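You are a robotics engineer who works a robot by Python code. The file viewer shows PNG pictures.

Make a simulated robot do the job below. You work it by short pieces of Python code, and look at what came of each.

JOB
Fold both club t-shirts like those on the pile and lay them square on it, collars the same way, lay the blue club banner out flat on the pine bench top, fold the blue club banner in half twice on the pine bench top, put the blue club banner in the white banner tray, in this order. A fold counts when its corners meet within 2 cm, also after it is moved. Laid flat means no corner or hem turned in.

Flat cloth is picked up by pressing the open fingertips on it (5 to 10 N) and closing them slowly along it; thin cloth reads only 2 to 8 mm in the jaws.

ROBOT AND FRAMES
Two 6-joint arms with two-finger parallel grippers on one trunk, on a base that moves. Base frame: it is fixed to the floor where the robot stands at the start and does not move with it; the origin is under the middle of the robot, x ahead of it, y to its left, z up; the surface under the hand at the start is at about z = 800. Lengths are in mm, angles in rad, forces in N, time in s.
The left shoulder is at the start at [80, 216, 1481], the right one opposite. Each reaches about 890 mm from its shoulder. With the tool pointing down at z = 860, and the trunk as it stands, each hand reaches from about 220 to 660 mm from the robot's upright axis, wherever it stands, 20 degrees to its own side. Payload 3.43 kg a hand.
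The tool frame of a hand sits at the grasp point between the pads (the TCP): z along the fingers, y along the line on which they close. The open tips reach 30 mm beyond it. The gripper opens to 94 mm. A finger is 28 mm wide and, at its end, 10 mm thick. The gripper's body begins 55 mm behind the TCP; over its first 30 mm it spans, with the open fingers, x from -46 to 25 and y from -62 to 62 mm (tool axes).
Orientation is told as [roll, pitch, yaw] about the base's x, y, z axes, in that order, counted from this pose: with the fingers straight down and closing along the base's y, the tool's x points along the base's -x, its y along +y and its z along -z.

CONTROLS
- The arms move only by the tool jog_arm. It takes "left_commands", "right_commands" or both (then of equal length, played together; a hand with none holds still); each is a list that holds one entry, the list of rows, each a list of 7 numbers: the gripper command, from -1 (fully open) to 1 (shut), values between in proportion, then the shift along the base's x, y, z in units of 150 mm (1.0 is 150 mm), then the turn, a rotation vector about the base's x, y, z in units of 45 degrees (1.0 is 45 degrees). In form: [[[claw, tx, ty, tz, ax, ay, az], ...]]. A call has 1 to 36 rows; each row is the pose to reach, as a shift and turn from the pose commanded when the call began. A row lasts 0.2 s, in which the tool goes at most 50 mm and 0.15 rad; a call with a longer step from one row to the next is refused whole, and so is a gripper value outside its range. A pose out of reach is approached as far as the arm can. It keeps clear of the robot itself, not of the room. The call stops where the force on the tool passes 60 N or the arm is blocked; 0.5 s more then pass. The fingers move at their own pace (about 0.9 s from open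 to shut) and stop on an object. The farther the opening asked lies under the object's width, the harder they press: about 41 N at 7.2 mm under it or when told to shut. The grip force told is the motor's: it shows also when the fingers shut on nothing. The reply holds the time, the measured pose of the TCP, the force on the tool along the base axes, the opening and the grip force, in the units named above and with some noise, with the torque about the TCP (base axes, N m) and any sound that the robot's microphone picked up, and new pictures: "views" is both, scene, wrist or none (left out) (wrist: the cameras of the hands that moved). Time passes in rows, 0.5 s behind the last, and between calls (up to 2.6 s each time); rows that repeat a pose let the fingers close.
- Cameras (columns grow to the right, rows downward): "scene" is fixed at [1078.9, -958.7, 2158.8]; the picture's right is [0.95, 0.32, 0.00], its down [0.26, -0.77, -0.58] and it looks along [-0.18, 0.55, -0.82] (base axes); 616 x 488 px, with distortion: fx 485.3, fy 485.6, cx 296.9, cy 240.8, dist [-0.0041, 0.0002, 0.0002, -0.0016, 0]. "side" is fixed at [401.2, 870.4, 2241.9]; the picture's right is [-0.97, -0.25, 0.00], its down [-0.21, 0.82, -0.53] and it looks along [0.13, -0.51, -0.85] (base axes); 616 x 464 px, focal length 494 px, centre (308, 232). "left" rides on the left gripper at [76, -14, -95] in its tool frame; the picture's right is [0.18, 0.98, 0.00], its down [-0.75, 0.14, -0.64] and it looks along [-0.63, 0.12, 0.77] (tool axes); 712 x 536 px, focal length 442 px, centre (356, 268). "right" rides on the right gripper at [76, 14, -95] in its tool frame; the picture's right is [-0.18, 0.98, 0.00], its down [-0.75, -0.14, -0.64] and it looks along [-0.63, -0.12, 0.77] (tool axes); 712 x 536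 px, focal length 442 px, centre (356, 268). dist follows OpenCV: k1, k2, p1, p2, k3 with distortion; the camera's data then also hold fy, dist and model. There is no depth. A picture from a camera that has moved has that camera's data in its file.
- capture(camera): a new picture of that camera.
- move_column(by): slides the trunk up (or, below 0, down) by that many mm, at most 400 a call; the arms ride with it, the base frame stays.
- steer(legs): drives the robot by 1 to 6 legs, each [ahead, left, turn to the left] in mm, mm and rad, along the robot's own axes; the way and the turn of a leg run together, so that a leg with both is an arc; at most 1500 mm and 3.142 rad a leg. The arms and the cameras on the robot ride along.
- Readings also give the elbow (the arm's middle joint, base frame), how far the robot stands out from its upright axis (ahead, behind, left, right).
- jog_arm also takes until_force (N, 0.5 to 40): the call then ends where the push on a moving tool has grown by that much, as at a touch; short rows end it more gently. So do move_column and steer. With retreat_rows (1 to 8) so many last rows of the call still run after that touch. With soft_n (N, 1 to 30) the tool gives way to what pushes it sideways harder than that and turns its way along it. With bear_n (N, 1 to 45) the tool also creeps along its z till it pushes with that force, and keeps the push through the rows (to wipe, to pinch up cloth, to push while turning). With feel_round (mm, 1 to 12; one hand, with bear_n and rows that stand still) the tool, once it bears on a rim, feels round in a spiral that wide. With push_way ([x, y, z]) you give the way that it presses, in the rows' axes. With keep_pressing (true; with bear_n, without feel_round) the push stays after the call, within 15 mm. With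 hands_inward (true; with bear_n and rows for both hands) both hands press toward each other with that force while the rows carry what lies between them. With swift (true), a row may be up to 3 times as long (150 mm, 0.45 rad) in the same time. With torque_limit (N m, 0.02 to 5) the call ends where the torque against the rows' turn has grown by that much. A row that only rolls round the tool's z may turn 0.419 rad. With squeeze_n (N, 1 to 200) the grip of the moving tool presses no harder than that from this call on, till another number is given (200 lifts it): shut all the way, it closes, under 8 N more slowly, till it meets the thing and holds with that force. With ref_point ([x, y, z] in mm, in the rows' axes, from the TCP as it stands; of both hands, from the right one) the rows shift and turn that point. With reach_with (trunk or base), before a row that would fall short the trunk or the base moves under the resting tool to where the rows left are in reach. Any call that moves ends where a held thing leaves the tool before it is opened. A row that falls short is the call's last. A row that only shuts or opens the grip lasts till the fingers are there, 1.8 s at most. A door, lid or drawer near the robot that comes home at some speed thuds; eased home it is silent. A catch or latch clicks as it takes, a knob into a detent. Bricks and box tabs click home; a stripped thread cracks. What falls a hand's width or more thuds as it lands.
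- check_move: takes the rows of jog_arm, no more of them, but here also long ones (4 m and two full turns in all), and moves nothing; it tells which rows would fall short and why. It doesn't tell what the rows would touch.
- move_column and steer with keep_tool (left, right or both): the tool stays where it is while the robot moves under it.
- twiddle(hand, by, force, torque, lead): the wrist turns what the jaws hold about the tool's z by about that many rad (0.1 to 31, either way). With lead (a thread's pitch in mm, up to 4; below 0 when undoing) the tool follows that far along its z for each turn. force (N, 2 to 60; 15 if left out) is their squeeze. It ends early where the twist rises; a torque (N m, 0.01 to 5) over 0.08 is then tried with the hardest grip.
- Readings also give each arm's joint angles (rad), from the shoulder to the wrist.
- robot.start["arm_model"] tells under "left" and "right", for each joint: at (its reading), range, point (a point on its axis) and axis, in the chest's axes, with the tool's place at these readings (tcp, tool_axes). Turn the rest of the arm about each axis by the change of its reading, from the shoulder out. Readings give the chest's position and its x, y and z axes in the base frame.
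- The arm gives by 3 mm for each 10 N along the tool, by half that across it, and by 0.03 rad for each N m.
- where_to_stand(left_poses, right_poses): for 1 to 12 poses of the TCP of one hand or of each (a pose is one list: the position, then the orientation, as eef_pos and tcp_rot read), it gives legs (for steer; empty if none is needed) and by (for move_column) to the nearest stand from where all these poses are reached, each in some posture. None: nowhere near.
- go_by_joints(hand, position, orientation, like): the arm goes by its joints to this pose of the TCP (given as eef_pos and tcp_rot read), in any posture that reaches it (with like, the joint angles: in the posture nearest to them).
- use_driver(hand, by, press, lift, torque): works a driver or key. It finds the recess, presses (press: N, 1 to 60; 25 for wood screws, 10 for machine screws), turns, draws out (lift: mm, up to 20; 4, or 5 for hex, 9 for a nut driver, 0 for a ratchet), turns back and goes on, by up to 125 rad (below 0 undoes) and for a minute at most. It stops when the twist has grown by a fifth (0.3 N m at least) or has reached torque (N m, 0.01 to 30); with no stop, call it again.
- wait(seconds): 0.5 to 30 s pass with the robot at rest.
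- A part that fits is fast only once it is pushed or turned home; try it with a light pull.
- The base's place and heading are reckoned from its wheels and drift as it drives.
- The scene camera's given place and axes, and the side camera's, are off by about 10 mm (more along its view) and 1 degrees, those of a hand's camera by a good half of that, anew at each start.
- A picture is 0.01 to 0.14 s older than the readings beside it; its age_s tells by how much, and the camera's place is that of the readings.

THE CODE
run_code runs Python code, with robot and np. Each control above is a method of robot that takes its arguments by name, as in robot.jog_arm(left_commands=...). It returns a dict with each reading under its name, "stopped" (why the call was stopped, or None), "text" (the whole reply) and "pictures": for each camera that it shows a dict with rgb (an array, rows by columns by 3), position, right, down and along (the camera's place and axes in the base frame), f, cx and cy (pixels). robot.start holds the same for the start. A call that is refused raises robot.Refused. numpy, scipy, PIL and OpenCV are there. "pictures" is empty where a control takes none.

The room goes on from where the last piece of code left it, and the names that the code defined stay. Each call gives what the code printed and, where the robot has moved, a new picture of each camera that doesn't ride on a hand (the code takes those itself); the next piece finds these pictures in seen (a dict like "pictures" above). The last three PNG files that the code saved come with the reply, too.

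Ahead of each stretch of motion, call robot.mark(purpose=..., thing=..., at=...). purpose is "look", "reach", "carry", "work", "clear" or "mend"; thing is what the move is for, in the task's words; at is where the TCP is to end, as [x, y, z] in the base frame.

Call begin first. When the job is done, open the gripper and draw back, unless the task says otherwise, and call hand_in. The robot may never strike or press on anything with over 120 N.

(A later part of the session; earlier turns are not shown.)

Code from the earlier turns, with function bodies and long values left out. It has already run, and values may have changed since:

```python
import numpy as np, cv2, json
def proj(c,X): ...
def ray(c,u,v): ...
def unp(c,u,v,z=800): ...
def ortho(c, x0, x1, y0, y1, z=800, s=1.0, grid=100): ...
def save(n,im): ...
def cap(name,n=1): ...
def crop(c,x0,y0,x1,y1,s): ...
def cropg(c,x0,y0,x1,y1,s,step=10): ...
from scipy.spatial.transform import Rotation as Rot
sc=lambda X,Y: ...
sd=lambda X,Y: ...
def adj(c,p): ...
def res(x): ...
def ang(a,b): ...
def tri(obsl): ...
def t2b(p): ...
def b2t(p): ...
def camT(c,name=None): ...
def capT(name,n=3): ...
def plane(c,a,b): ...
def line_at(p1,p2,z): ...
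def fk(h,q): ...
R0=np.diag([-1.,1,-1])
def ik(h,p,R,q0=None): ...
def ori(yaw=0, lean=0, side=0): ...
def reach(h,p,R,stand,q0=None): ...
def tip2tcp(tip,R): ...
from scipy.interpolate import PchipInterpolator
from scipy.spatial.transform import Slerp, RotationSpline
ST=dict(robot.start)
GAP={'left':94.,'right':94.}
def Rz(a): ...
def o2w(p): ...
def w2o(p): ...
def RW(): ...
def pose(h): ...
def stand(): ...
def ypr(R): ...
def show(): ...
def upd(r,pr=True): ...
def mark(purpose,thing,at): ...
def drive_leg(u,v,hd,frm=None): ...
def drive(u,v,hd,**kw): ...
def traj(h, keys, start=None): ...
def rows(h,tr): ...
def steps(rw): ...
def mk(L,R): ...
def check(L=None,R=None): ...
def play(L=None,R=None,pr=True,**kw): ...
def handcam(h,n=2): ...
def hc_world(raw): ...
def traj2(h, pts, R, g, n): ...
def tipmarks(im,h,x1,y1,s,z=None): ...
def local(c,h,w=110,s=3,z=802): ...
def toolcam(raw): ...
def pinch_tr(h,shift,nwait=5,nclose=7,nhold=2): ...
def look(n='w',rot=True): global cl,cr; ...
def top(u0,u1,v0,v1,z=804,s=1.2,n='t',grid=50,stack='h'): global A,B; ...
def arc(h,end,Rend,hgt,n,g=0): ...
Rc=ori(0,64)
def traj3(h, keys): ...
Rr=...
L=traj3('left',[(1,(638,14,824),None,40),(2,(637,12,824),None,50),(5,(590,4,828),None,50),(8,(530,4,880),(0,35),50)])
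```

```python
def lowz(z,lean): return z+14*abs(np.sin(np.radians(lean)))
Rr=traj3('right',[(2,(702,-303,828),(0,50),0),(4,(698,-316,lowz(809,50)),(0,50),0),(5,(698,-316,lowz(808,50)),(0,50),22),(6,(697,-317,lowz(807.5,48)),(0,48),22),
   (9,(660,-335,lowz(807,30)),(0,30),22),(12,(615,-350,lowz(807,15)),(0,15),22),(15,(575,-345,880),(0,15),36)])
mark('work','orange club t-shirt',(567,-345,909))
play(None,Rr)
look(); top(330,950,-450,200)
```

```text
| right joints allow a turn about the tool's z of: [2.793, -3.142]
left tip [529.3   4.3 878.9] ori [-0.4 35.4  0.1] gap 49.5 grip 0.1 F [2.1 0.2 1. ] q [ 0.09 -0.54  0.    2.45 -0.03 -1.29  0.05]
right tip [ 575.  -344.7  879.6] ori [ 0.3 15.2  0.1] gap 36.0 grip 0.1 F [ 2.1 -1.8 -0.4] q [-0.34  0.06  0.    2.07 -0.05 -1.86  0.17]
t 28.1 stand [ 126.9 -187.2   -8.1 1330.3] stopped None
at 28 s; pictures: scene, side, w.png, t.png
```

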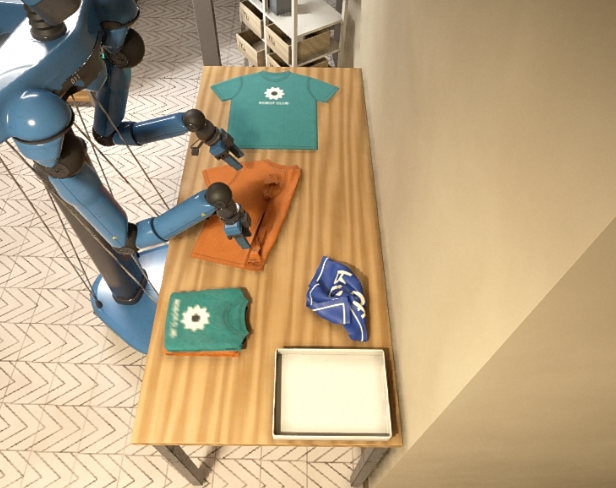

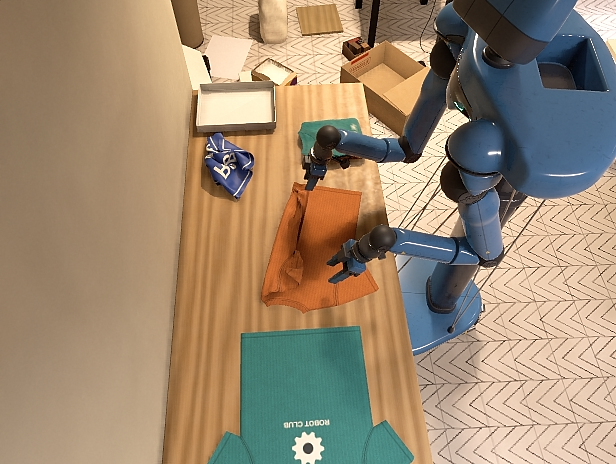

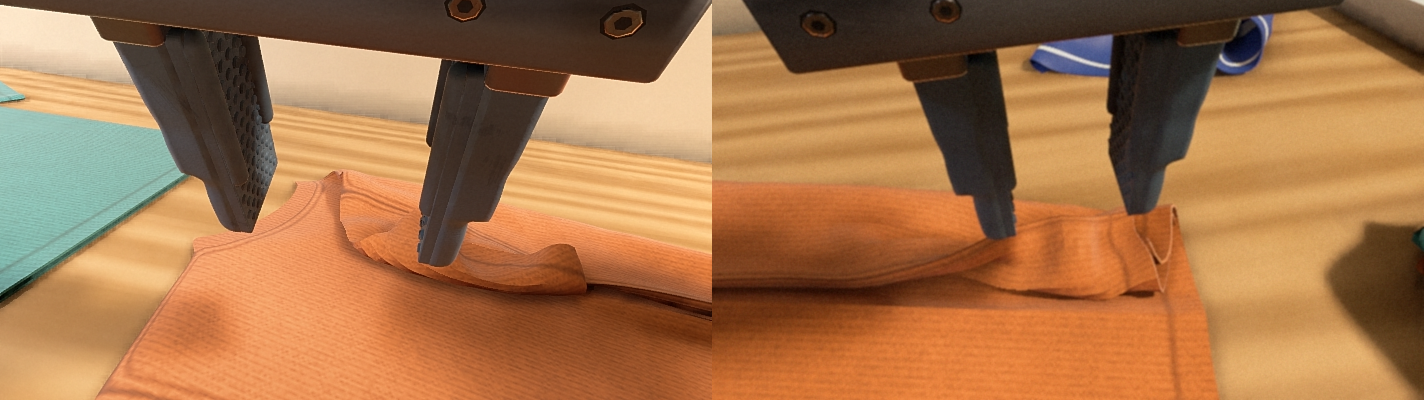

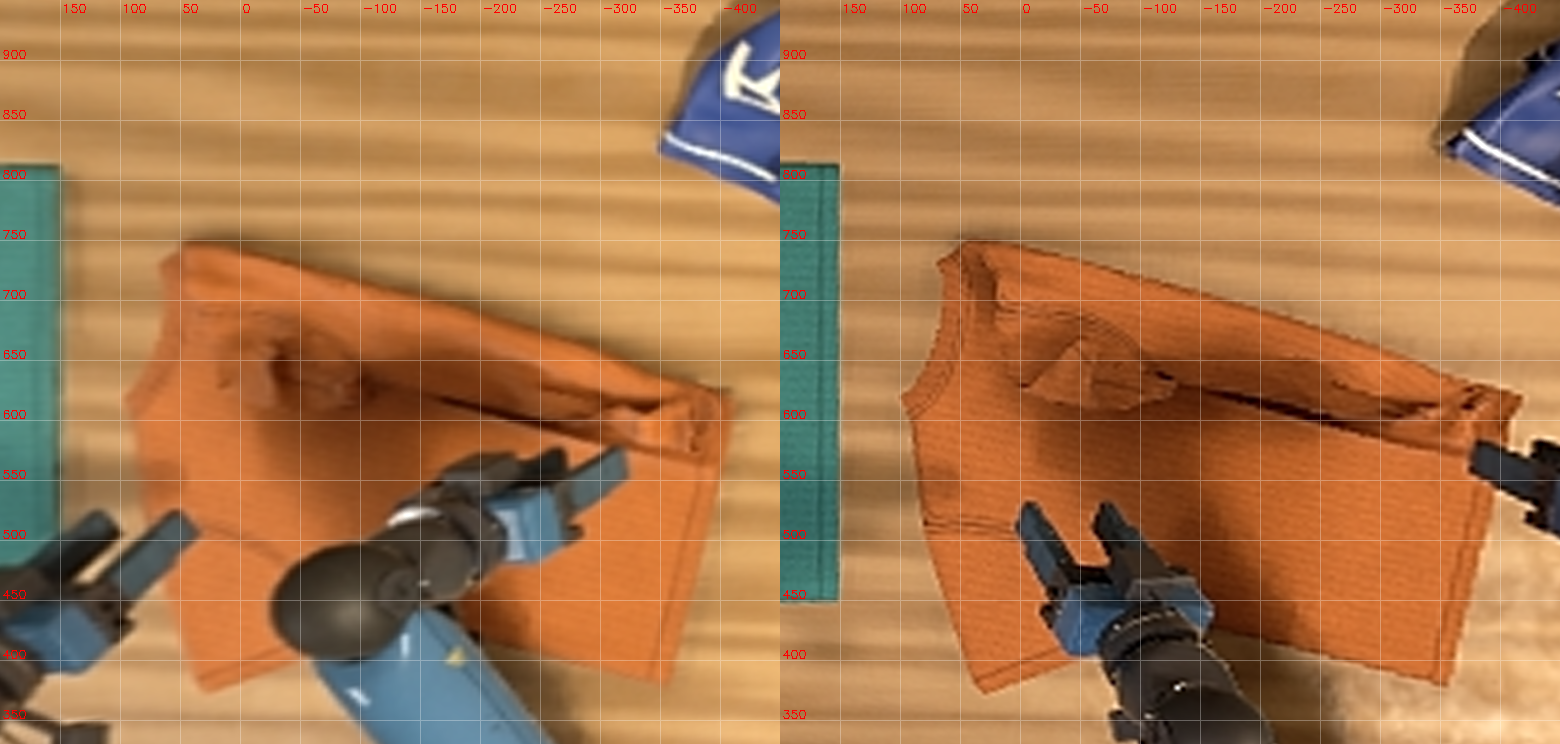

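```python
cl=handcam('left',4); cr=handcam('right',4); A=capT('scene',6); B=capT('side',6)
def enh(im,g=1.0):
    lab=cv2.cvtColor(im,cv2.COLOR_RGB2LAB); lab[...,0]=cv2.createCLAHE(2.5,(3,3)).apply(lab[...,0]); return cv2.cvtColor(lab,cv2.COLOR_LAB2RGB)
def hcrop(c,x0,y0,x1,y1,s): return enh(cv2.resize(c['rgb'][y0:y1,x0:x1],None,fx=s,fy=s,interpolation=cv2.INTER_CUBIC))[::-1,::-1]
save('a',np.vstack([hcrop(cl,40,70,440,260,3),hcrop(cr,180,60,580,250,3)]))
save('b',np.hstack([enh(ortho(c,540,780,-440,120,z=810,s=1.4,grid=0)) for c in(A,B)]))
save('c',np.vstack([ortho(cl,540,780,-200,120,z=812,s=2.5,grid=20)[:600,:800],ortho(cr,520,760,-460,-140,z=812,s=2.5,grid=20)[:600,:800]]))
```

```text
at 28 s; pictures: a.png, b.png, c.png
```

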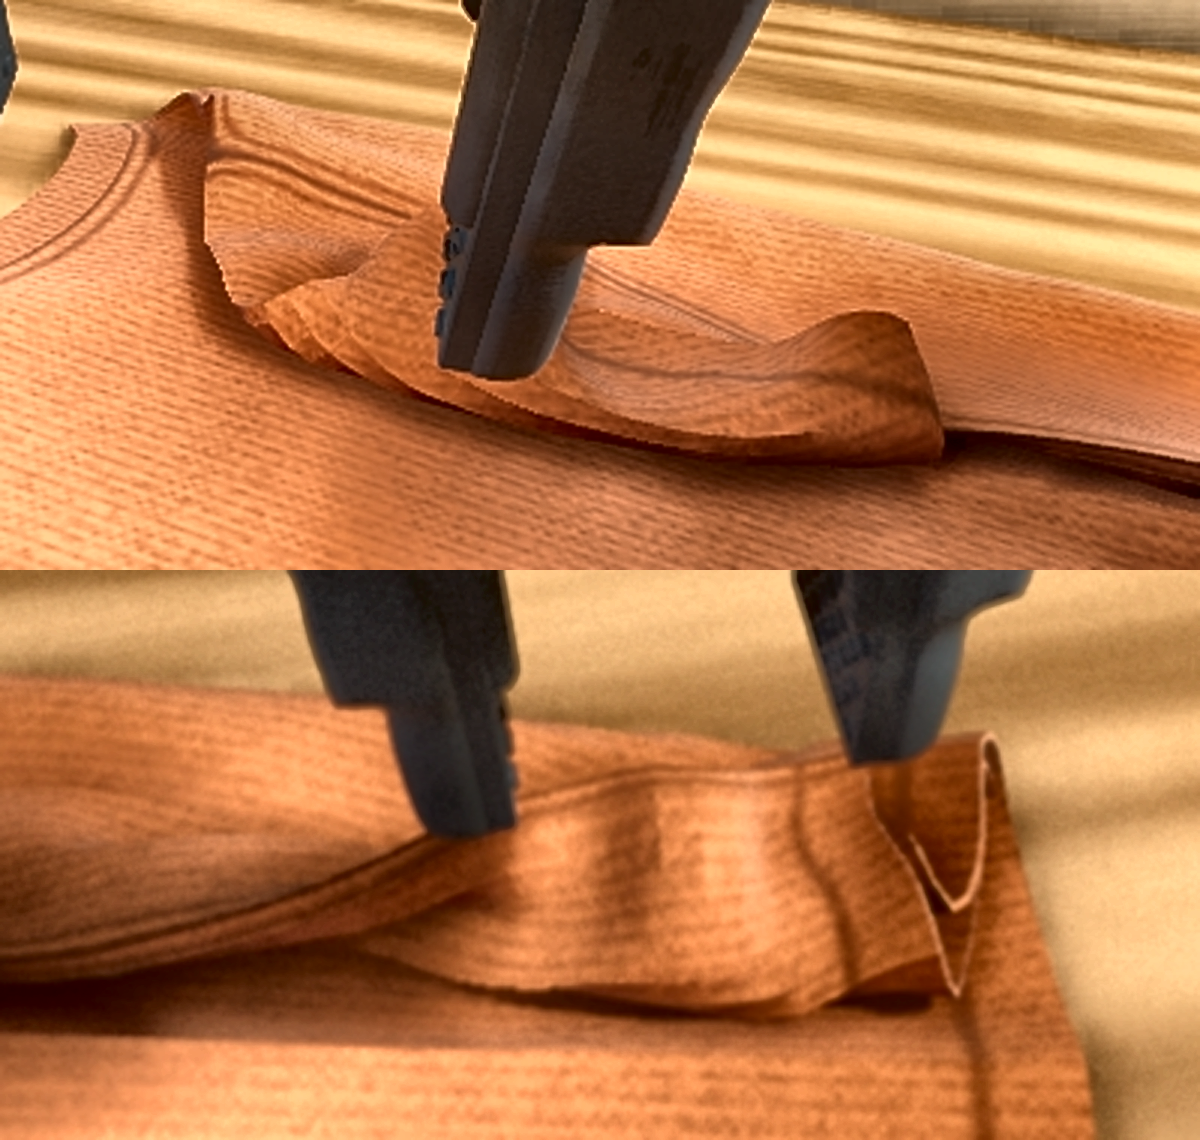

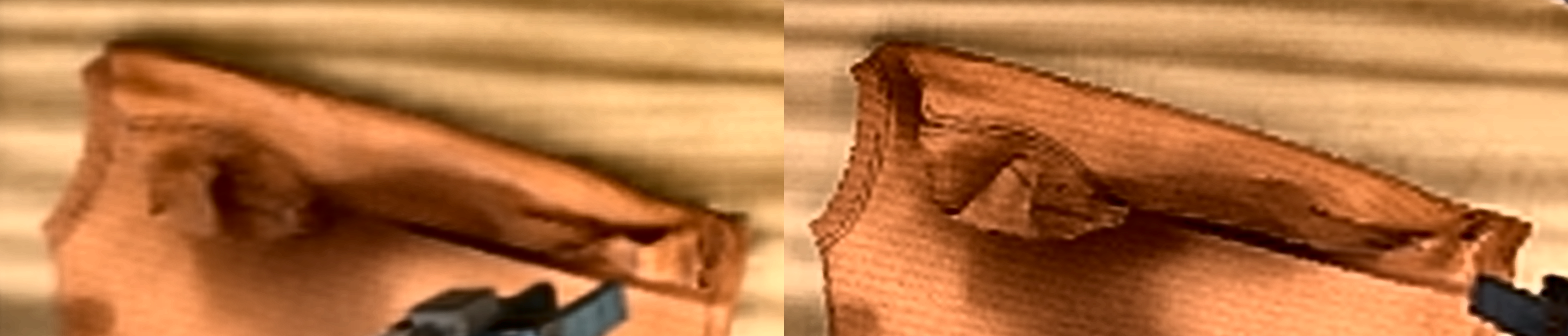

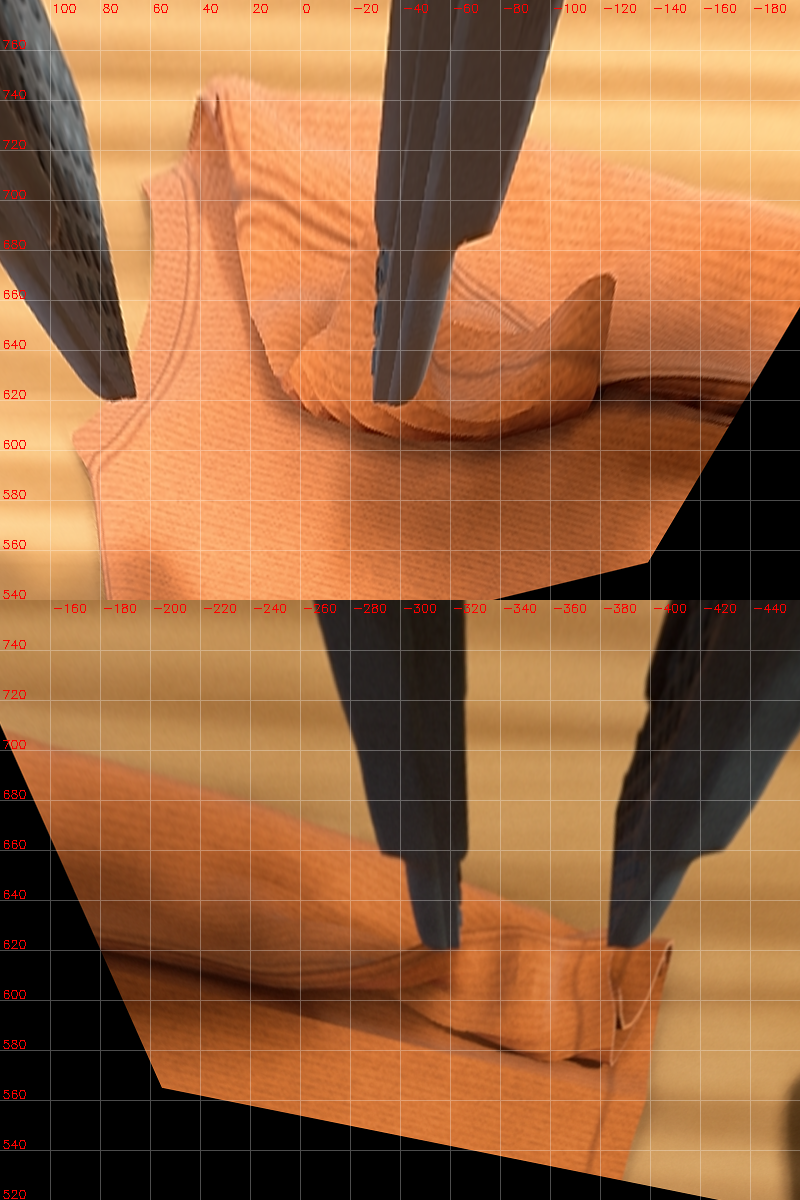

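```python
L=traj3('left',[(8,(635,-38,858),(0,8),40),(12,(655,-43,836),(0,0),36)])
Rr=traj3('right',[(8,(598,-302,856),(60,4),34),(12,(605,-292,836),(88,0),32)])
check(L,Rr)
mark('mend','orange club t-shirt',(655,-43,842))
play(L,Rr)
look()
save('a',np.hstack([local(cl,'left',w=80,s=4,z=815),local(cr,'right',w=80,s=4,z=815)]))
```

```text
{'left_commands': (np.float64(21.0), np.float64(0.06)), 'right_commands': (np.float64(7.8), np.float64(0.132))}
every row is in reach
  | left joints allow a turn about the tool's z of: [3.142, -2.793] | right joints allow a turn about the tool's z of: [4.189, -1.745]
left tip [655.2 -42.5 836.4] ori [ 0.3 -0.2  0.1] gap 35.6 grip 0.1 F [ 1.  -0.  -0.1] q [ 0.01  0.22  0.    1.74 -0.   -1.96  0.14]
right tip [ 605.7 -292.3  835.9] ori [88.1 -0.1 -0.2] gap 33.0 grip 0.1 F [ 0.9  0.4 -0.9] q [-0.42  0.29  0.    1.64 -0.   -1.93 -1.27]
t 31.0 stand [ 126.9 -187.2   -8.1 1330.3] stopped None
at 31 s; pictures: scene, side, w.png, a.png
```

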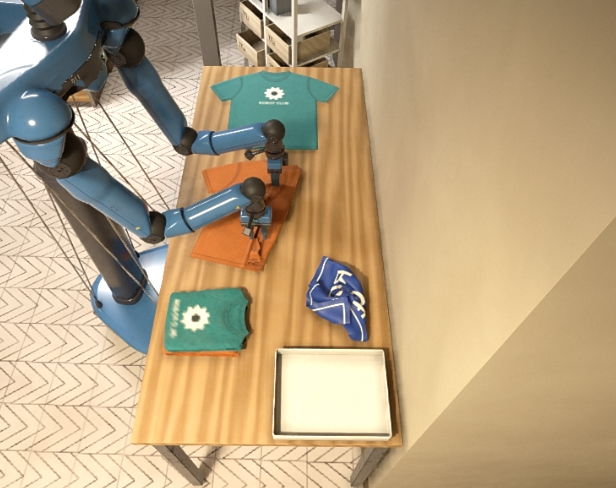

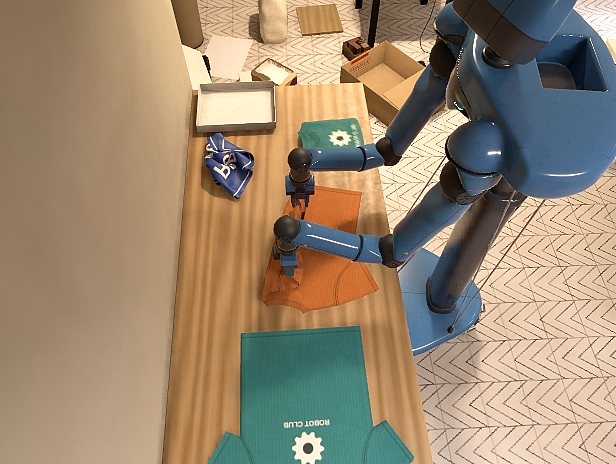

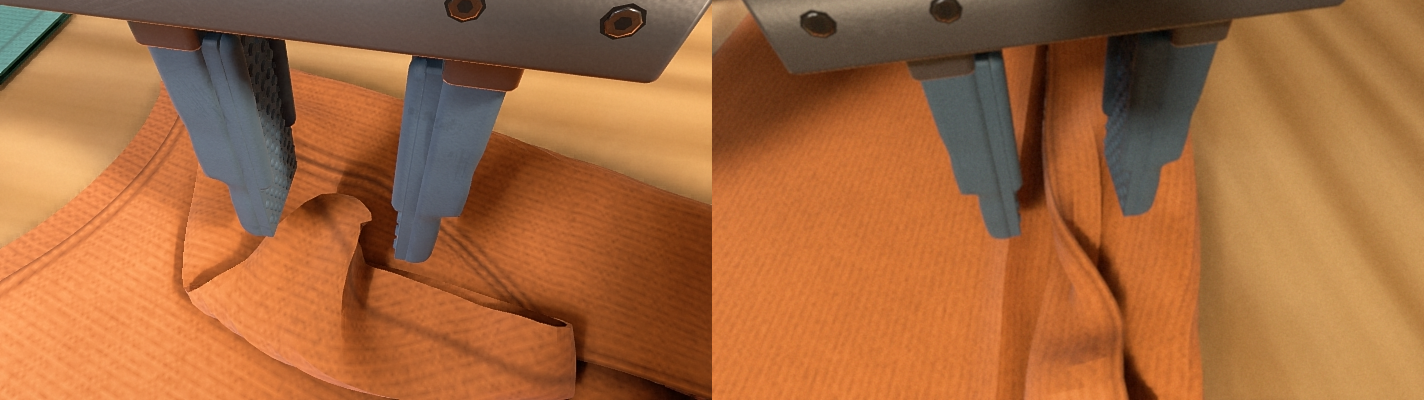

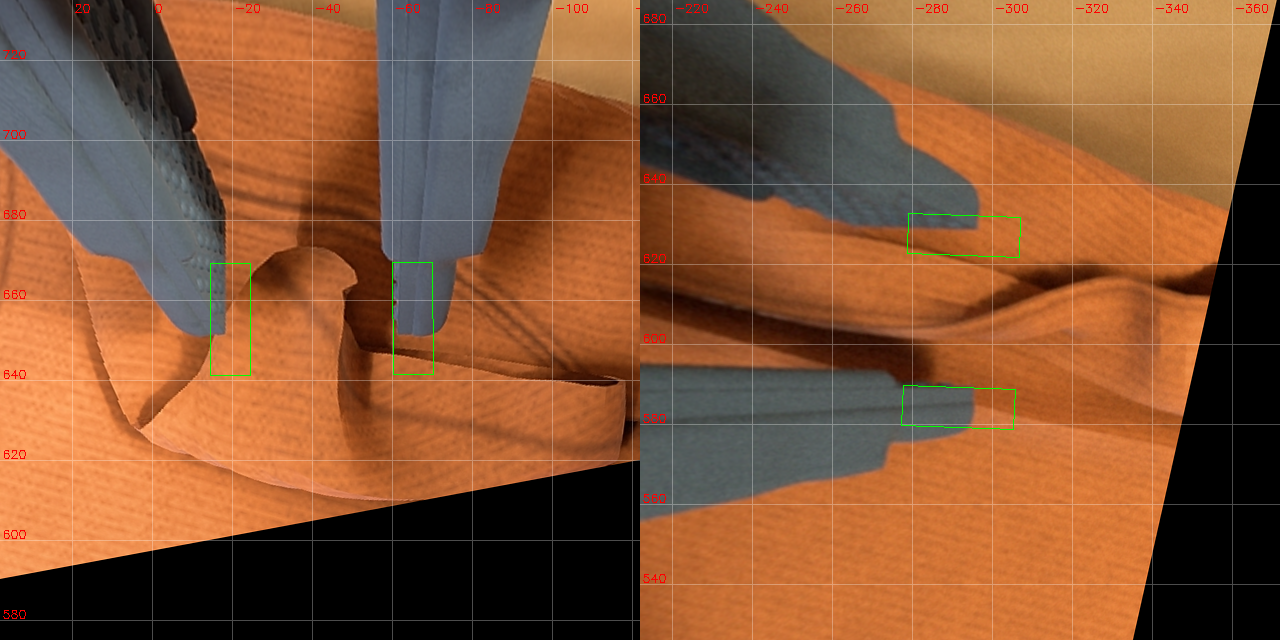

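```python
L=traj3('left',[(3,(656,-34,812),(0,0),42),(4,None,None,42),(7,None,None,14),(8,None,None,0),(10,None,None,0),(14,(690,-42,868),(0,3),0)])
Rr=traj3('right',[(3,(604,-298,809.5),(88,0),32),(4,None,None,32),(7,None,None,14),(8,None,None,0),(10,None,None,0),(14,(632,-304,852),(84,0),0)])
mark('mend','orange club t-shirt',(690,-42,898))
play(L,Rr)
look(); top(330,950,-480,170)
```

```text
| left joints allow a turn about the tool's z of: [3.142, -2.793] | right joints allow a turn about the tool's z of: [4.189, -1.745]
left tip [690.4 -42.5 868.4] ori [-0.1  2.8  0.1] gap 5.3 grip 8.4 F [ 3.4 -1.6 -1.5] q [ 0.02  0.31  0.    1.72 -0.01 -1.98  0.12]
right tip [ 631.7 -304.1  851.8] ori [83.6  0.4  0. ] gap 3.3 grip 5.2 F [ 0.8 -0.8 -0.2] q [-0.38  0.36  0.    1.59  0.01 -1.95 -1.23]
t 40.8 stand [ 126.9 -187.2   -8.1 1330.3] stopped None
at 41 s; pictures: scene, side, w.png, t.png
```

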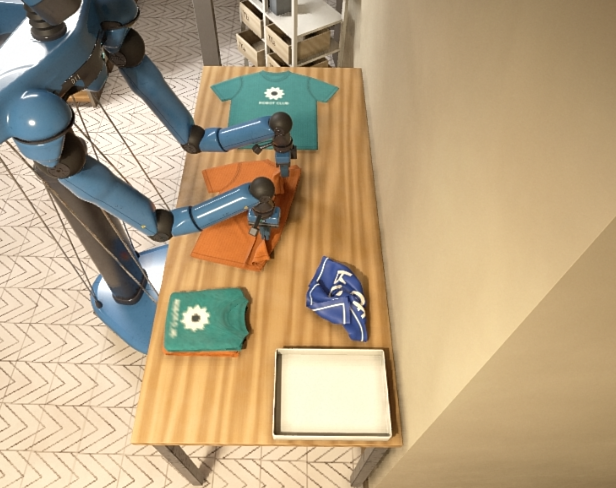

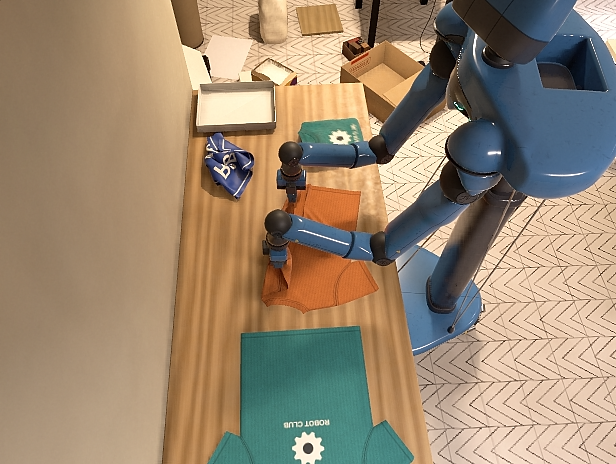

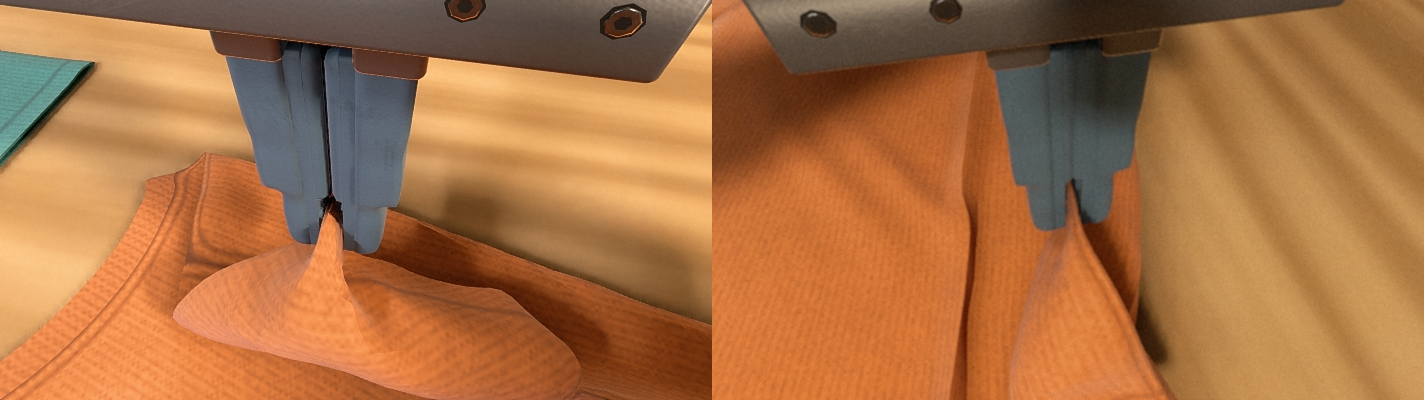

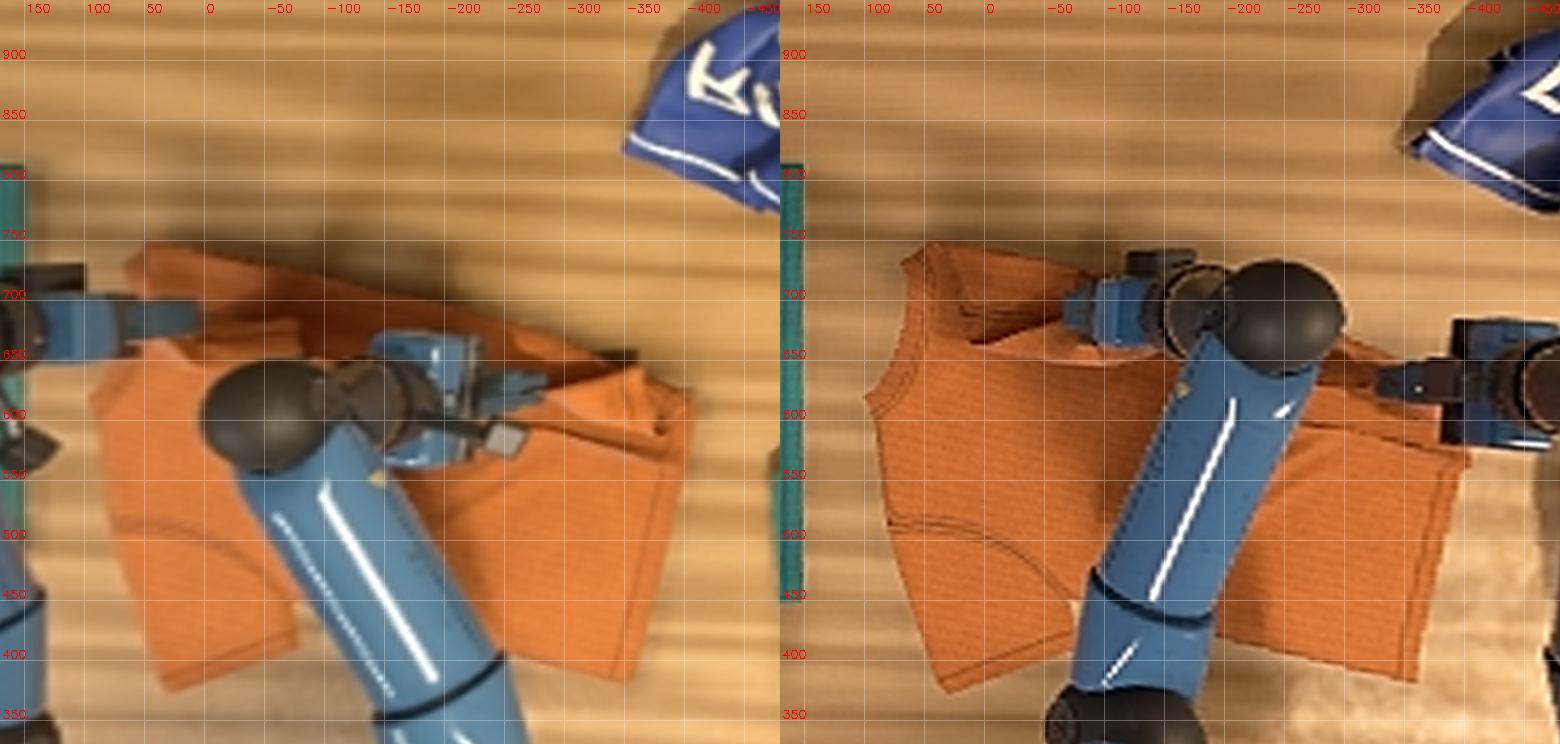

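```python
def ori2(yaw=0,lu=0,lv=0,frame=0):
    # yaw about the tool, then body leans toward -u by lu and toward +v by lv (axes turned by frame deg)
    F=Rz(np.radians(frame))
    return F@Rot.from_rotvec(np.radians([-lv,-lu,0])).as_matrix()@Rz(np.radians(yaw))@R0
print(ori2(0,20,0)[:,2],ori2(0,0,20)[:,2])
L=traj3('left',[(4,(765,-54,915),ori2(-4,12),0),(8,(862,-64,862),ori2(-8,24),0),(12,(912,-66,820),ori2(-8,28),0)])
Rr=traj3('right',[(4,(685,-314,872),ori2(82,4),0),(8,(745,-314,845),ori2(82,10),0),(12,(788,-310,816),ori2(82,14),0)])
check(L,Rr)
mark('mend','orange club t-shirt',(898,-66,846))
play(L,Rr)
look(); top(330,950,-480,170)
```

```text
[ 0.34202014  0.         -0.93969262] [ 0.         -0.34202014 -0.93969262]
{'left_commands': (np.float64(30.3), np.float64(0.055)), 'right_commands': (np.float64(17.2), np.float64(0.026))}
every row is in reach
  | left joints allow a turn about the tool's z of: [2.967, -2.967] | right joints allow a turn about the tool's z of: [4.189, -1.745]
left tip [911.3 -66.  820.1] ori [-9.  27.9  4.2] gap 5.3 grip 8.0 F [ 1.1 -1.2  1.8] q [ 0.    0.67  0.    0.89 -0.07 -1.07  0.02]
right tip [ 787.6 -309.8  815.9] ori [ 82.3   1.6 -13.7] gap 3.3 grip 6.1 F [ 0.4 -0.9 -1. ] q [-0.33  0.65  0.    0.97 -0.05 -1.39 -1.25]
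t 44.2 stand [ 126.9 -187.2   -8.1 1330.3] stopped None
at 44 s; pictures: scene, side, w.png, t.png
```

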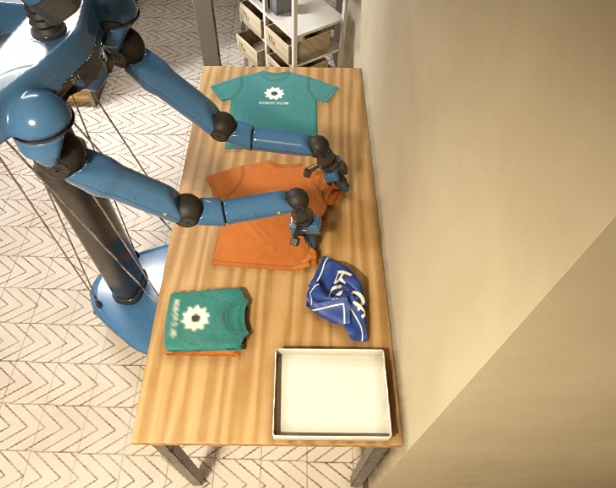

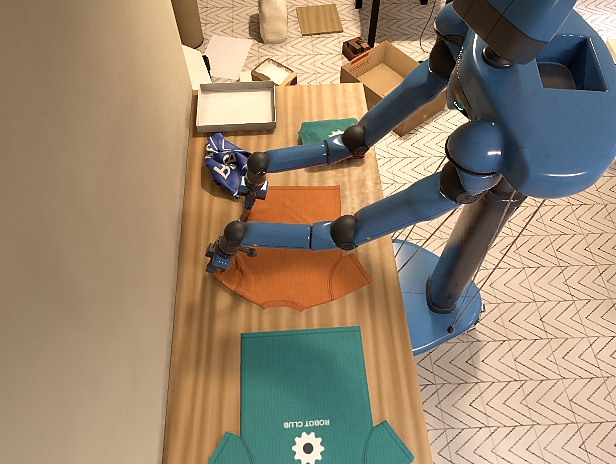

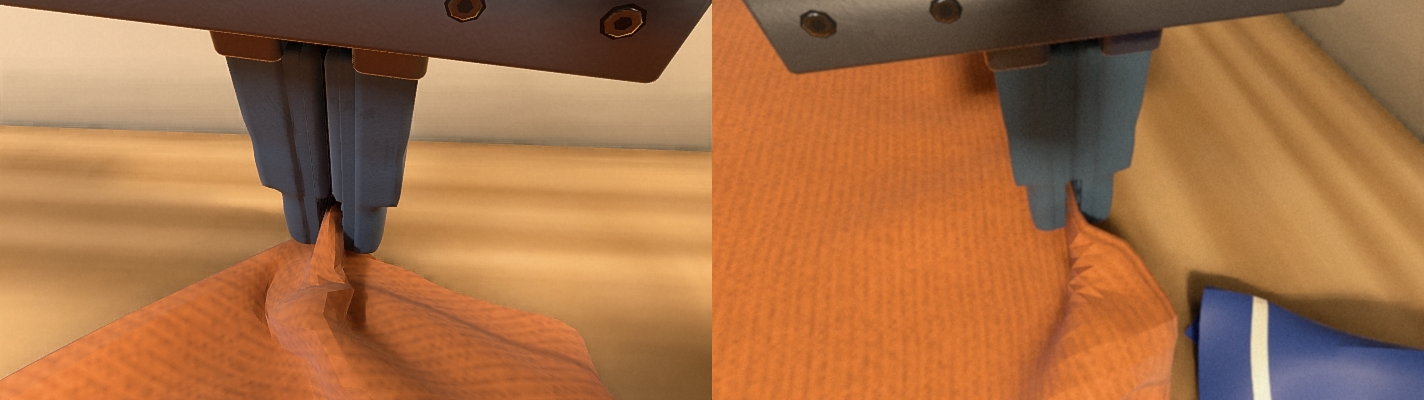

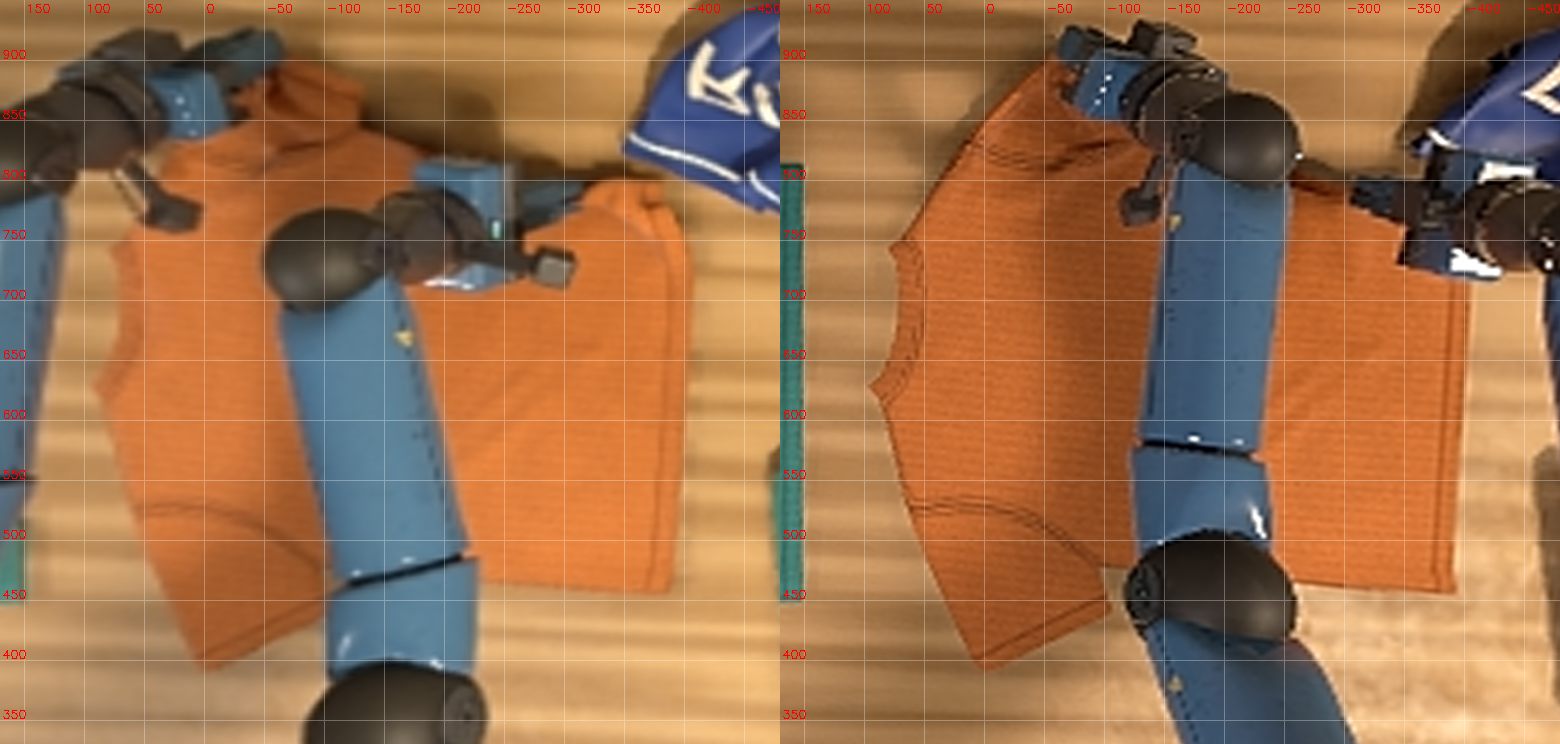

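```python
def tilt(yaw,lean=0,toward=0):
    # yaw of the tool; its body leans by lean toward the heading 'toward' (deg, 0=+u, 90=+v)
    a=np.radians(toward); return Rot.from_rotvec(np.radians(lean)*np.array([-np.sin(a),np.cos(a),0])).as_matrix()@Rz(np.radians(yaw))@R0
print(tilt(0,20,0)[:,2])
def feas(h,tr,st=None,pr=True):
    st=stand() if st is None else st; q=np.array(ST[h+'_joint angles']); es=[];qs=[]
    for p,R,g in tr:
        q,e=reach(h,tip2tcp(p,R),R,st,q); es.append(e); qs.append(q)
    qs=np.array(qs)
    if pr: print(h,'err',np.round(max(es),1),'at',int(np.argmax(es)),'qmin',qs.min(0).round(2),'qmax',qs.max(0).round(2))
    return max(es)
for H in(1380,1400,1420):
    st=(127,-187,-8.1,H); print(H)
    feas('left',[(np.array(p,float),R,0) for p,R in[((437,-47,803),tilt(-65)),((376,-45,810),tilt(-59)),((490,-45,890),tilt(-90)),((605,-40,815),tilt(-121,25,-31))]],st)
    feas('right',[(np.array(p,float),R,0) for p,R in[((477,-373,803),tilt(131)),((442,-365,810),tilt(135)),((495,-365,845),tilt(90)),((540,-360,815),tilt(45,25,-45))]],st)
L=traj3('left',[(1,(912,-66,821),None,30),(2,(911,-66,824),None,36),(5,(860,-62,880),tilt(-18,18,180),36),(11,(640,-52,890),tilt(-50,4,180),34)])
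Rr=traj3('right',[(1,(788,-310,817),None,24),(2,(788,-310,821),None,30),(5,(755,-318,880),tilt(92,8,180),30),(11,(600,-350,885),tilt(118,3,180),30)])
feas('left',L);feas('right',Rr);check(L,Rr)
```

```text
[-0.34202014  0.         -0.93969262]
1380
left err 8.0 at 3 qmin [-0.27 -0.58  0.    1.31 -0.15 -2.01 -1.92] qmax [-0.09  0.31  0.    2.24  0.   -1.65 -0.62]
right err 0.0 at 2 qmin [-0.31 -0.23  0.    1.44  0.   -1.98 -2.18] qmax [-0.1   0.22  0.    2.    0.32 -1.76 -0.75]
1400
left err 0.0 at 3 qmin [-0.27 -0.57  0.    1.24 -0.14 -1.98 -1.91] qmax [-0.09  0.32  0.    2.19  0.   -1.59 -0.62]
right err 0.0 at 0 qmin [-0.31 -0.24  0.    1.38  0.   -1.92 -2.18] qmax [-0.1   0.22  0.    1.94  0.31 -1.69 -0.77]
1420
left err 0.0 at 2 qmin [-0.27 -0.57  0.    1.16 -0.14 -1.91 -1.9 ] qmax [-0.09  0.33  0.    2.14  0.   -1.53 -0.62]
right err 0.0 at 3 qmin [-0.31 -0.24  0.    1.31  0.   -1.85 -2.18] qmax [-0.1   0.23  0.    1.88  0.3  -1.63 -0.79]
left err 13.3 at 10 qmin [-0.03  0.16  0.    0.89 -0.07 -2.01 -0.71] qmax [ 0.01  0.67  0.    1.97 -0.01 -1.07  0.02]
right err 9.7 at 10 qmin [-0.33  0.23  0.    0.99 -0.05 -2.01 -1.91] qmax [-0.29  0.65  0.    1.87 -0.01 -1.4  -1.25]
{'left_commands': (np.float64(46.6), np.float64(0.101)), 'right_commands': (np.float64(34.5), np.float64(0.077))}
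left hand would fall short: row 11 (row 11: joint 5 at its end (1 is at the shoulder); short by 35.0 mm and 0.07 rad; the last pose is in reach with the trunk moved by 50.0 mm; with reach_with the robot looks for a place from which the rows are in reach)
right hand would fall short: row 11 (row 11: joint 5 at its end (1 is at the shoulder); short by 24.0 mm and 0.052 rad; the last pose is in reach with the trunk moved by 50.0 mm; with reach_with the robot looks for a place from which the rows are in reach)
at 44 s; pictures: scene, side
```

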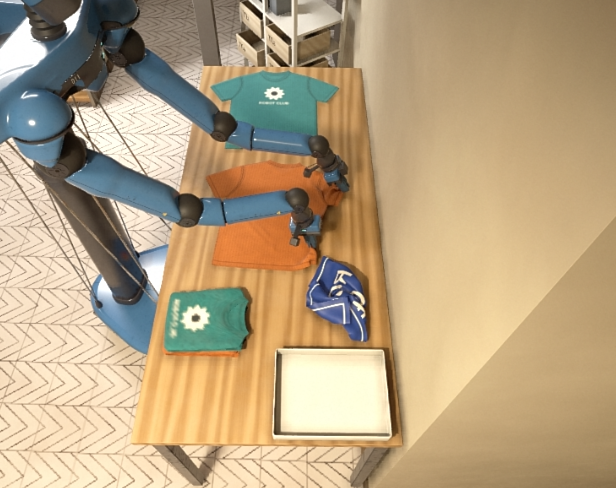

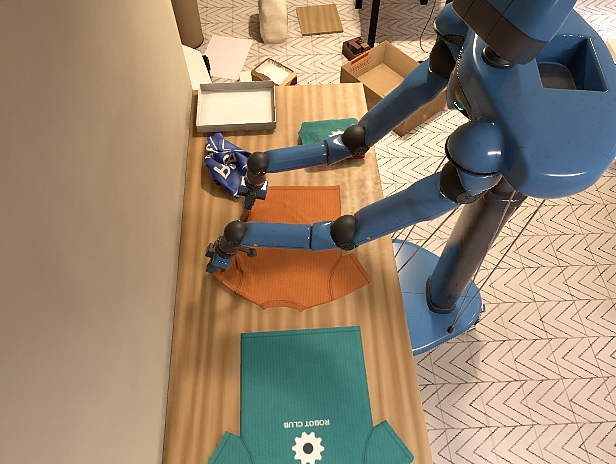

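```python
mark('clear','orange club t-shirt',(898,-66,926))
play(traj3('left',[(2,(912,-66,823),None,34)]),traj3('right',[(2,(788,-310,819),None,28)]),pr=False)
upd(robot.move_column(by=80),pr=False)
L=traj3('left',[(7,(650,-52,880),tilt(-42,10,180),34),(14,(438,-46,818),tilt(-65),32)])
Rr=traj3('right',[(7,(620,-345,875),tilt(110,5,180),30),(14,(476,-374,818),tilt(131),30)])
check(L,Rr)
mark('reach','orange club t-shirt',(438,-46,833))
play(L,Rr)
look(); top(330,980,-480,170)
save('a',np.hstack([local(cl,'left',w=80,s=4,z=803),local(cr,'right',w=80,s=4,z=803)]))
```

```text
| left joints allow a turn about the tool's z of: [2.967, -2.967] | right joints allow a turn about the tool's z of: [4.189, -1.745]
{'left_commands': (np.float64(39.5), np.float64(0.096)), 'right_commands': (np.float64(25.6), np.float64(0.073))}
every row is in reach
  | left joints allow a turn about the tool's z of: [2.094, -3.84] | right joints allow a turn about the tool's z of: [5.061, -0.698]
left tip [437.5 -46.  818.9] ori [-64.8  -0.   -0.2] gap 31.4 grip 0.0 F [ 3.2 -1.4  1.1] q [-0.14 -0.4   0.    2.06  0.   -1.66 -0.84]
right tip [ 475.5 -373.7  818.9] ori [131.   -0.   -0.3] gap 28.4 grip 0.0 F [ 2.7 -0.5  0.6] q [-0.27 -0.14  0.    1.86  0.   -1.71 -2.16]
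t 50.6 stand [ 126.9 -187.2   -8.1 1409.9] stopped None
at 51 s; pictures: scene, side, w.png, t.png, a.png
```

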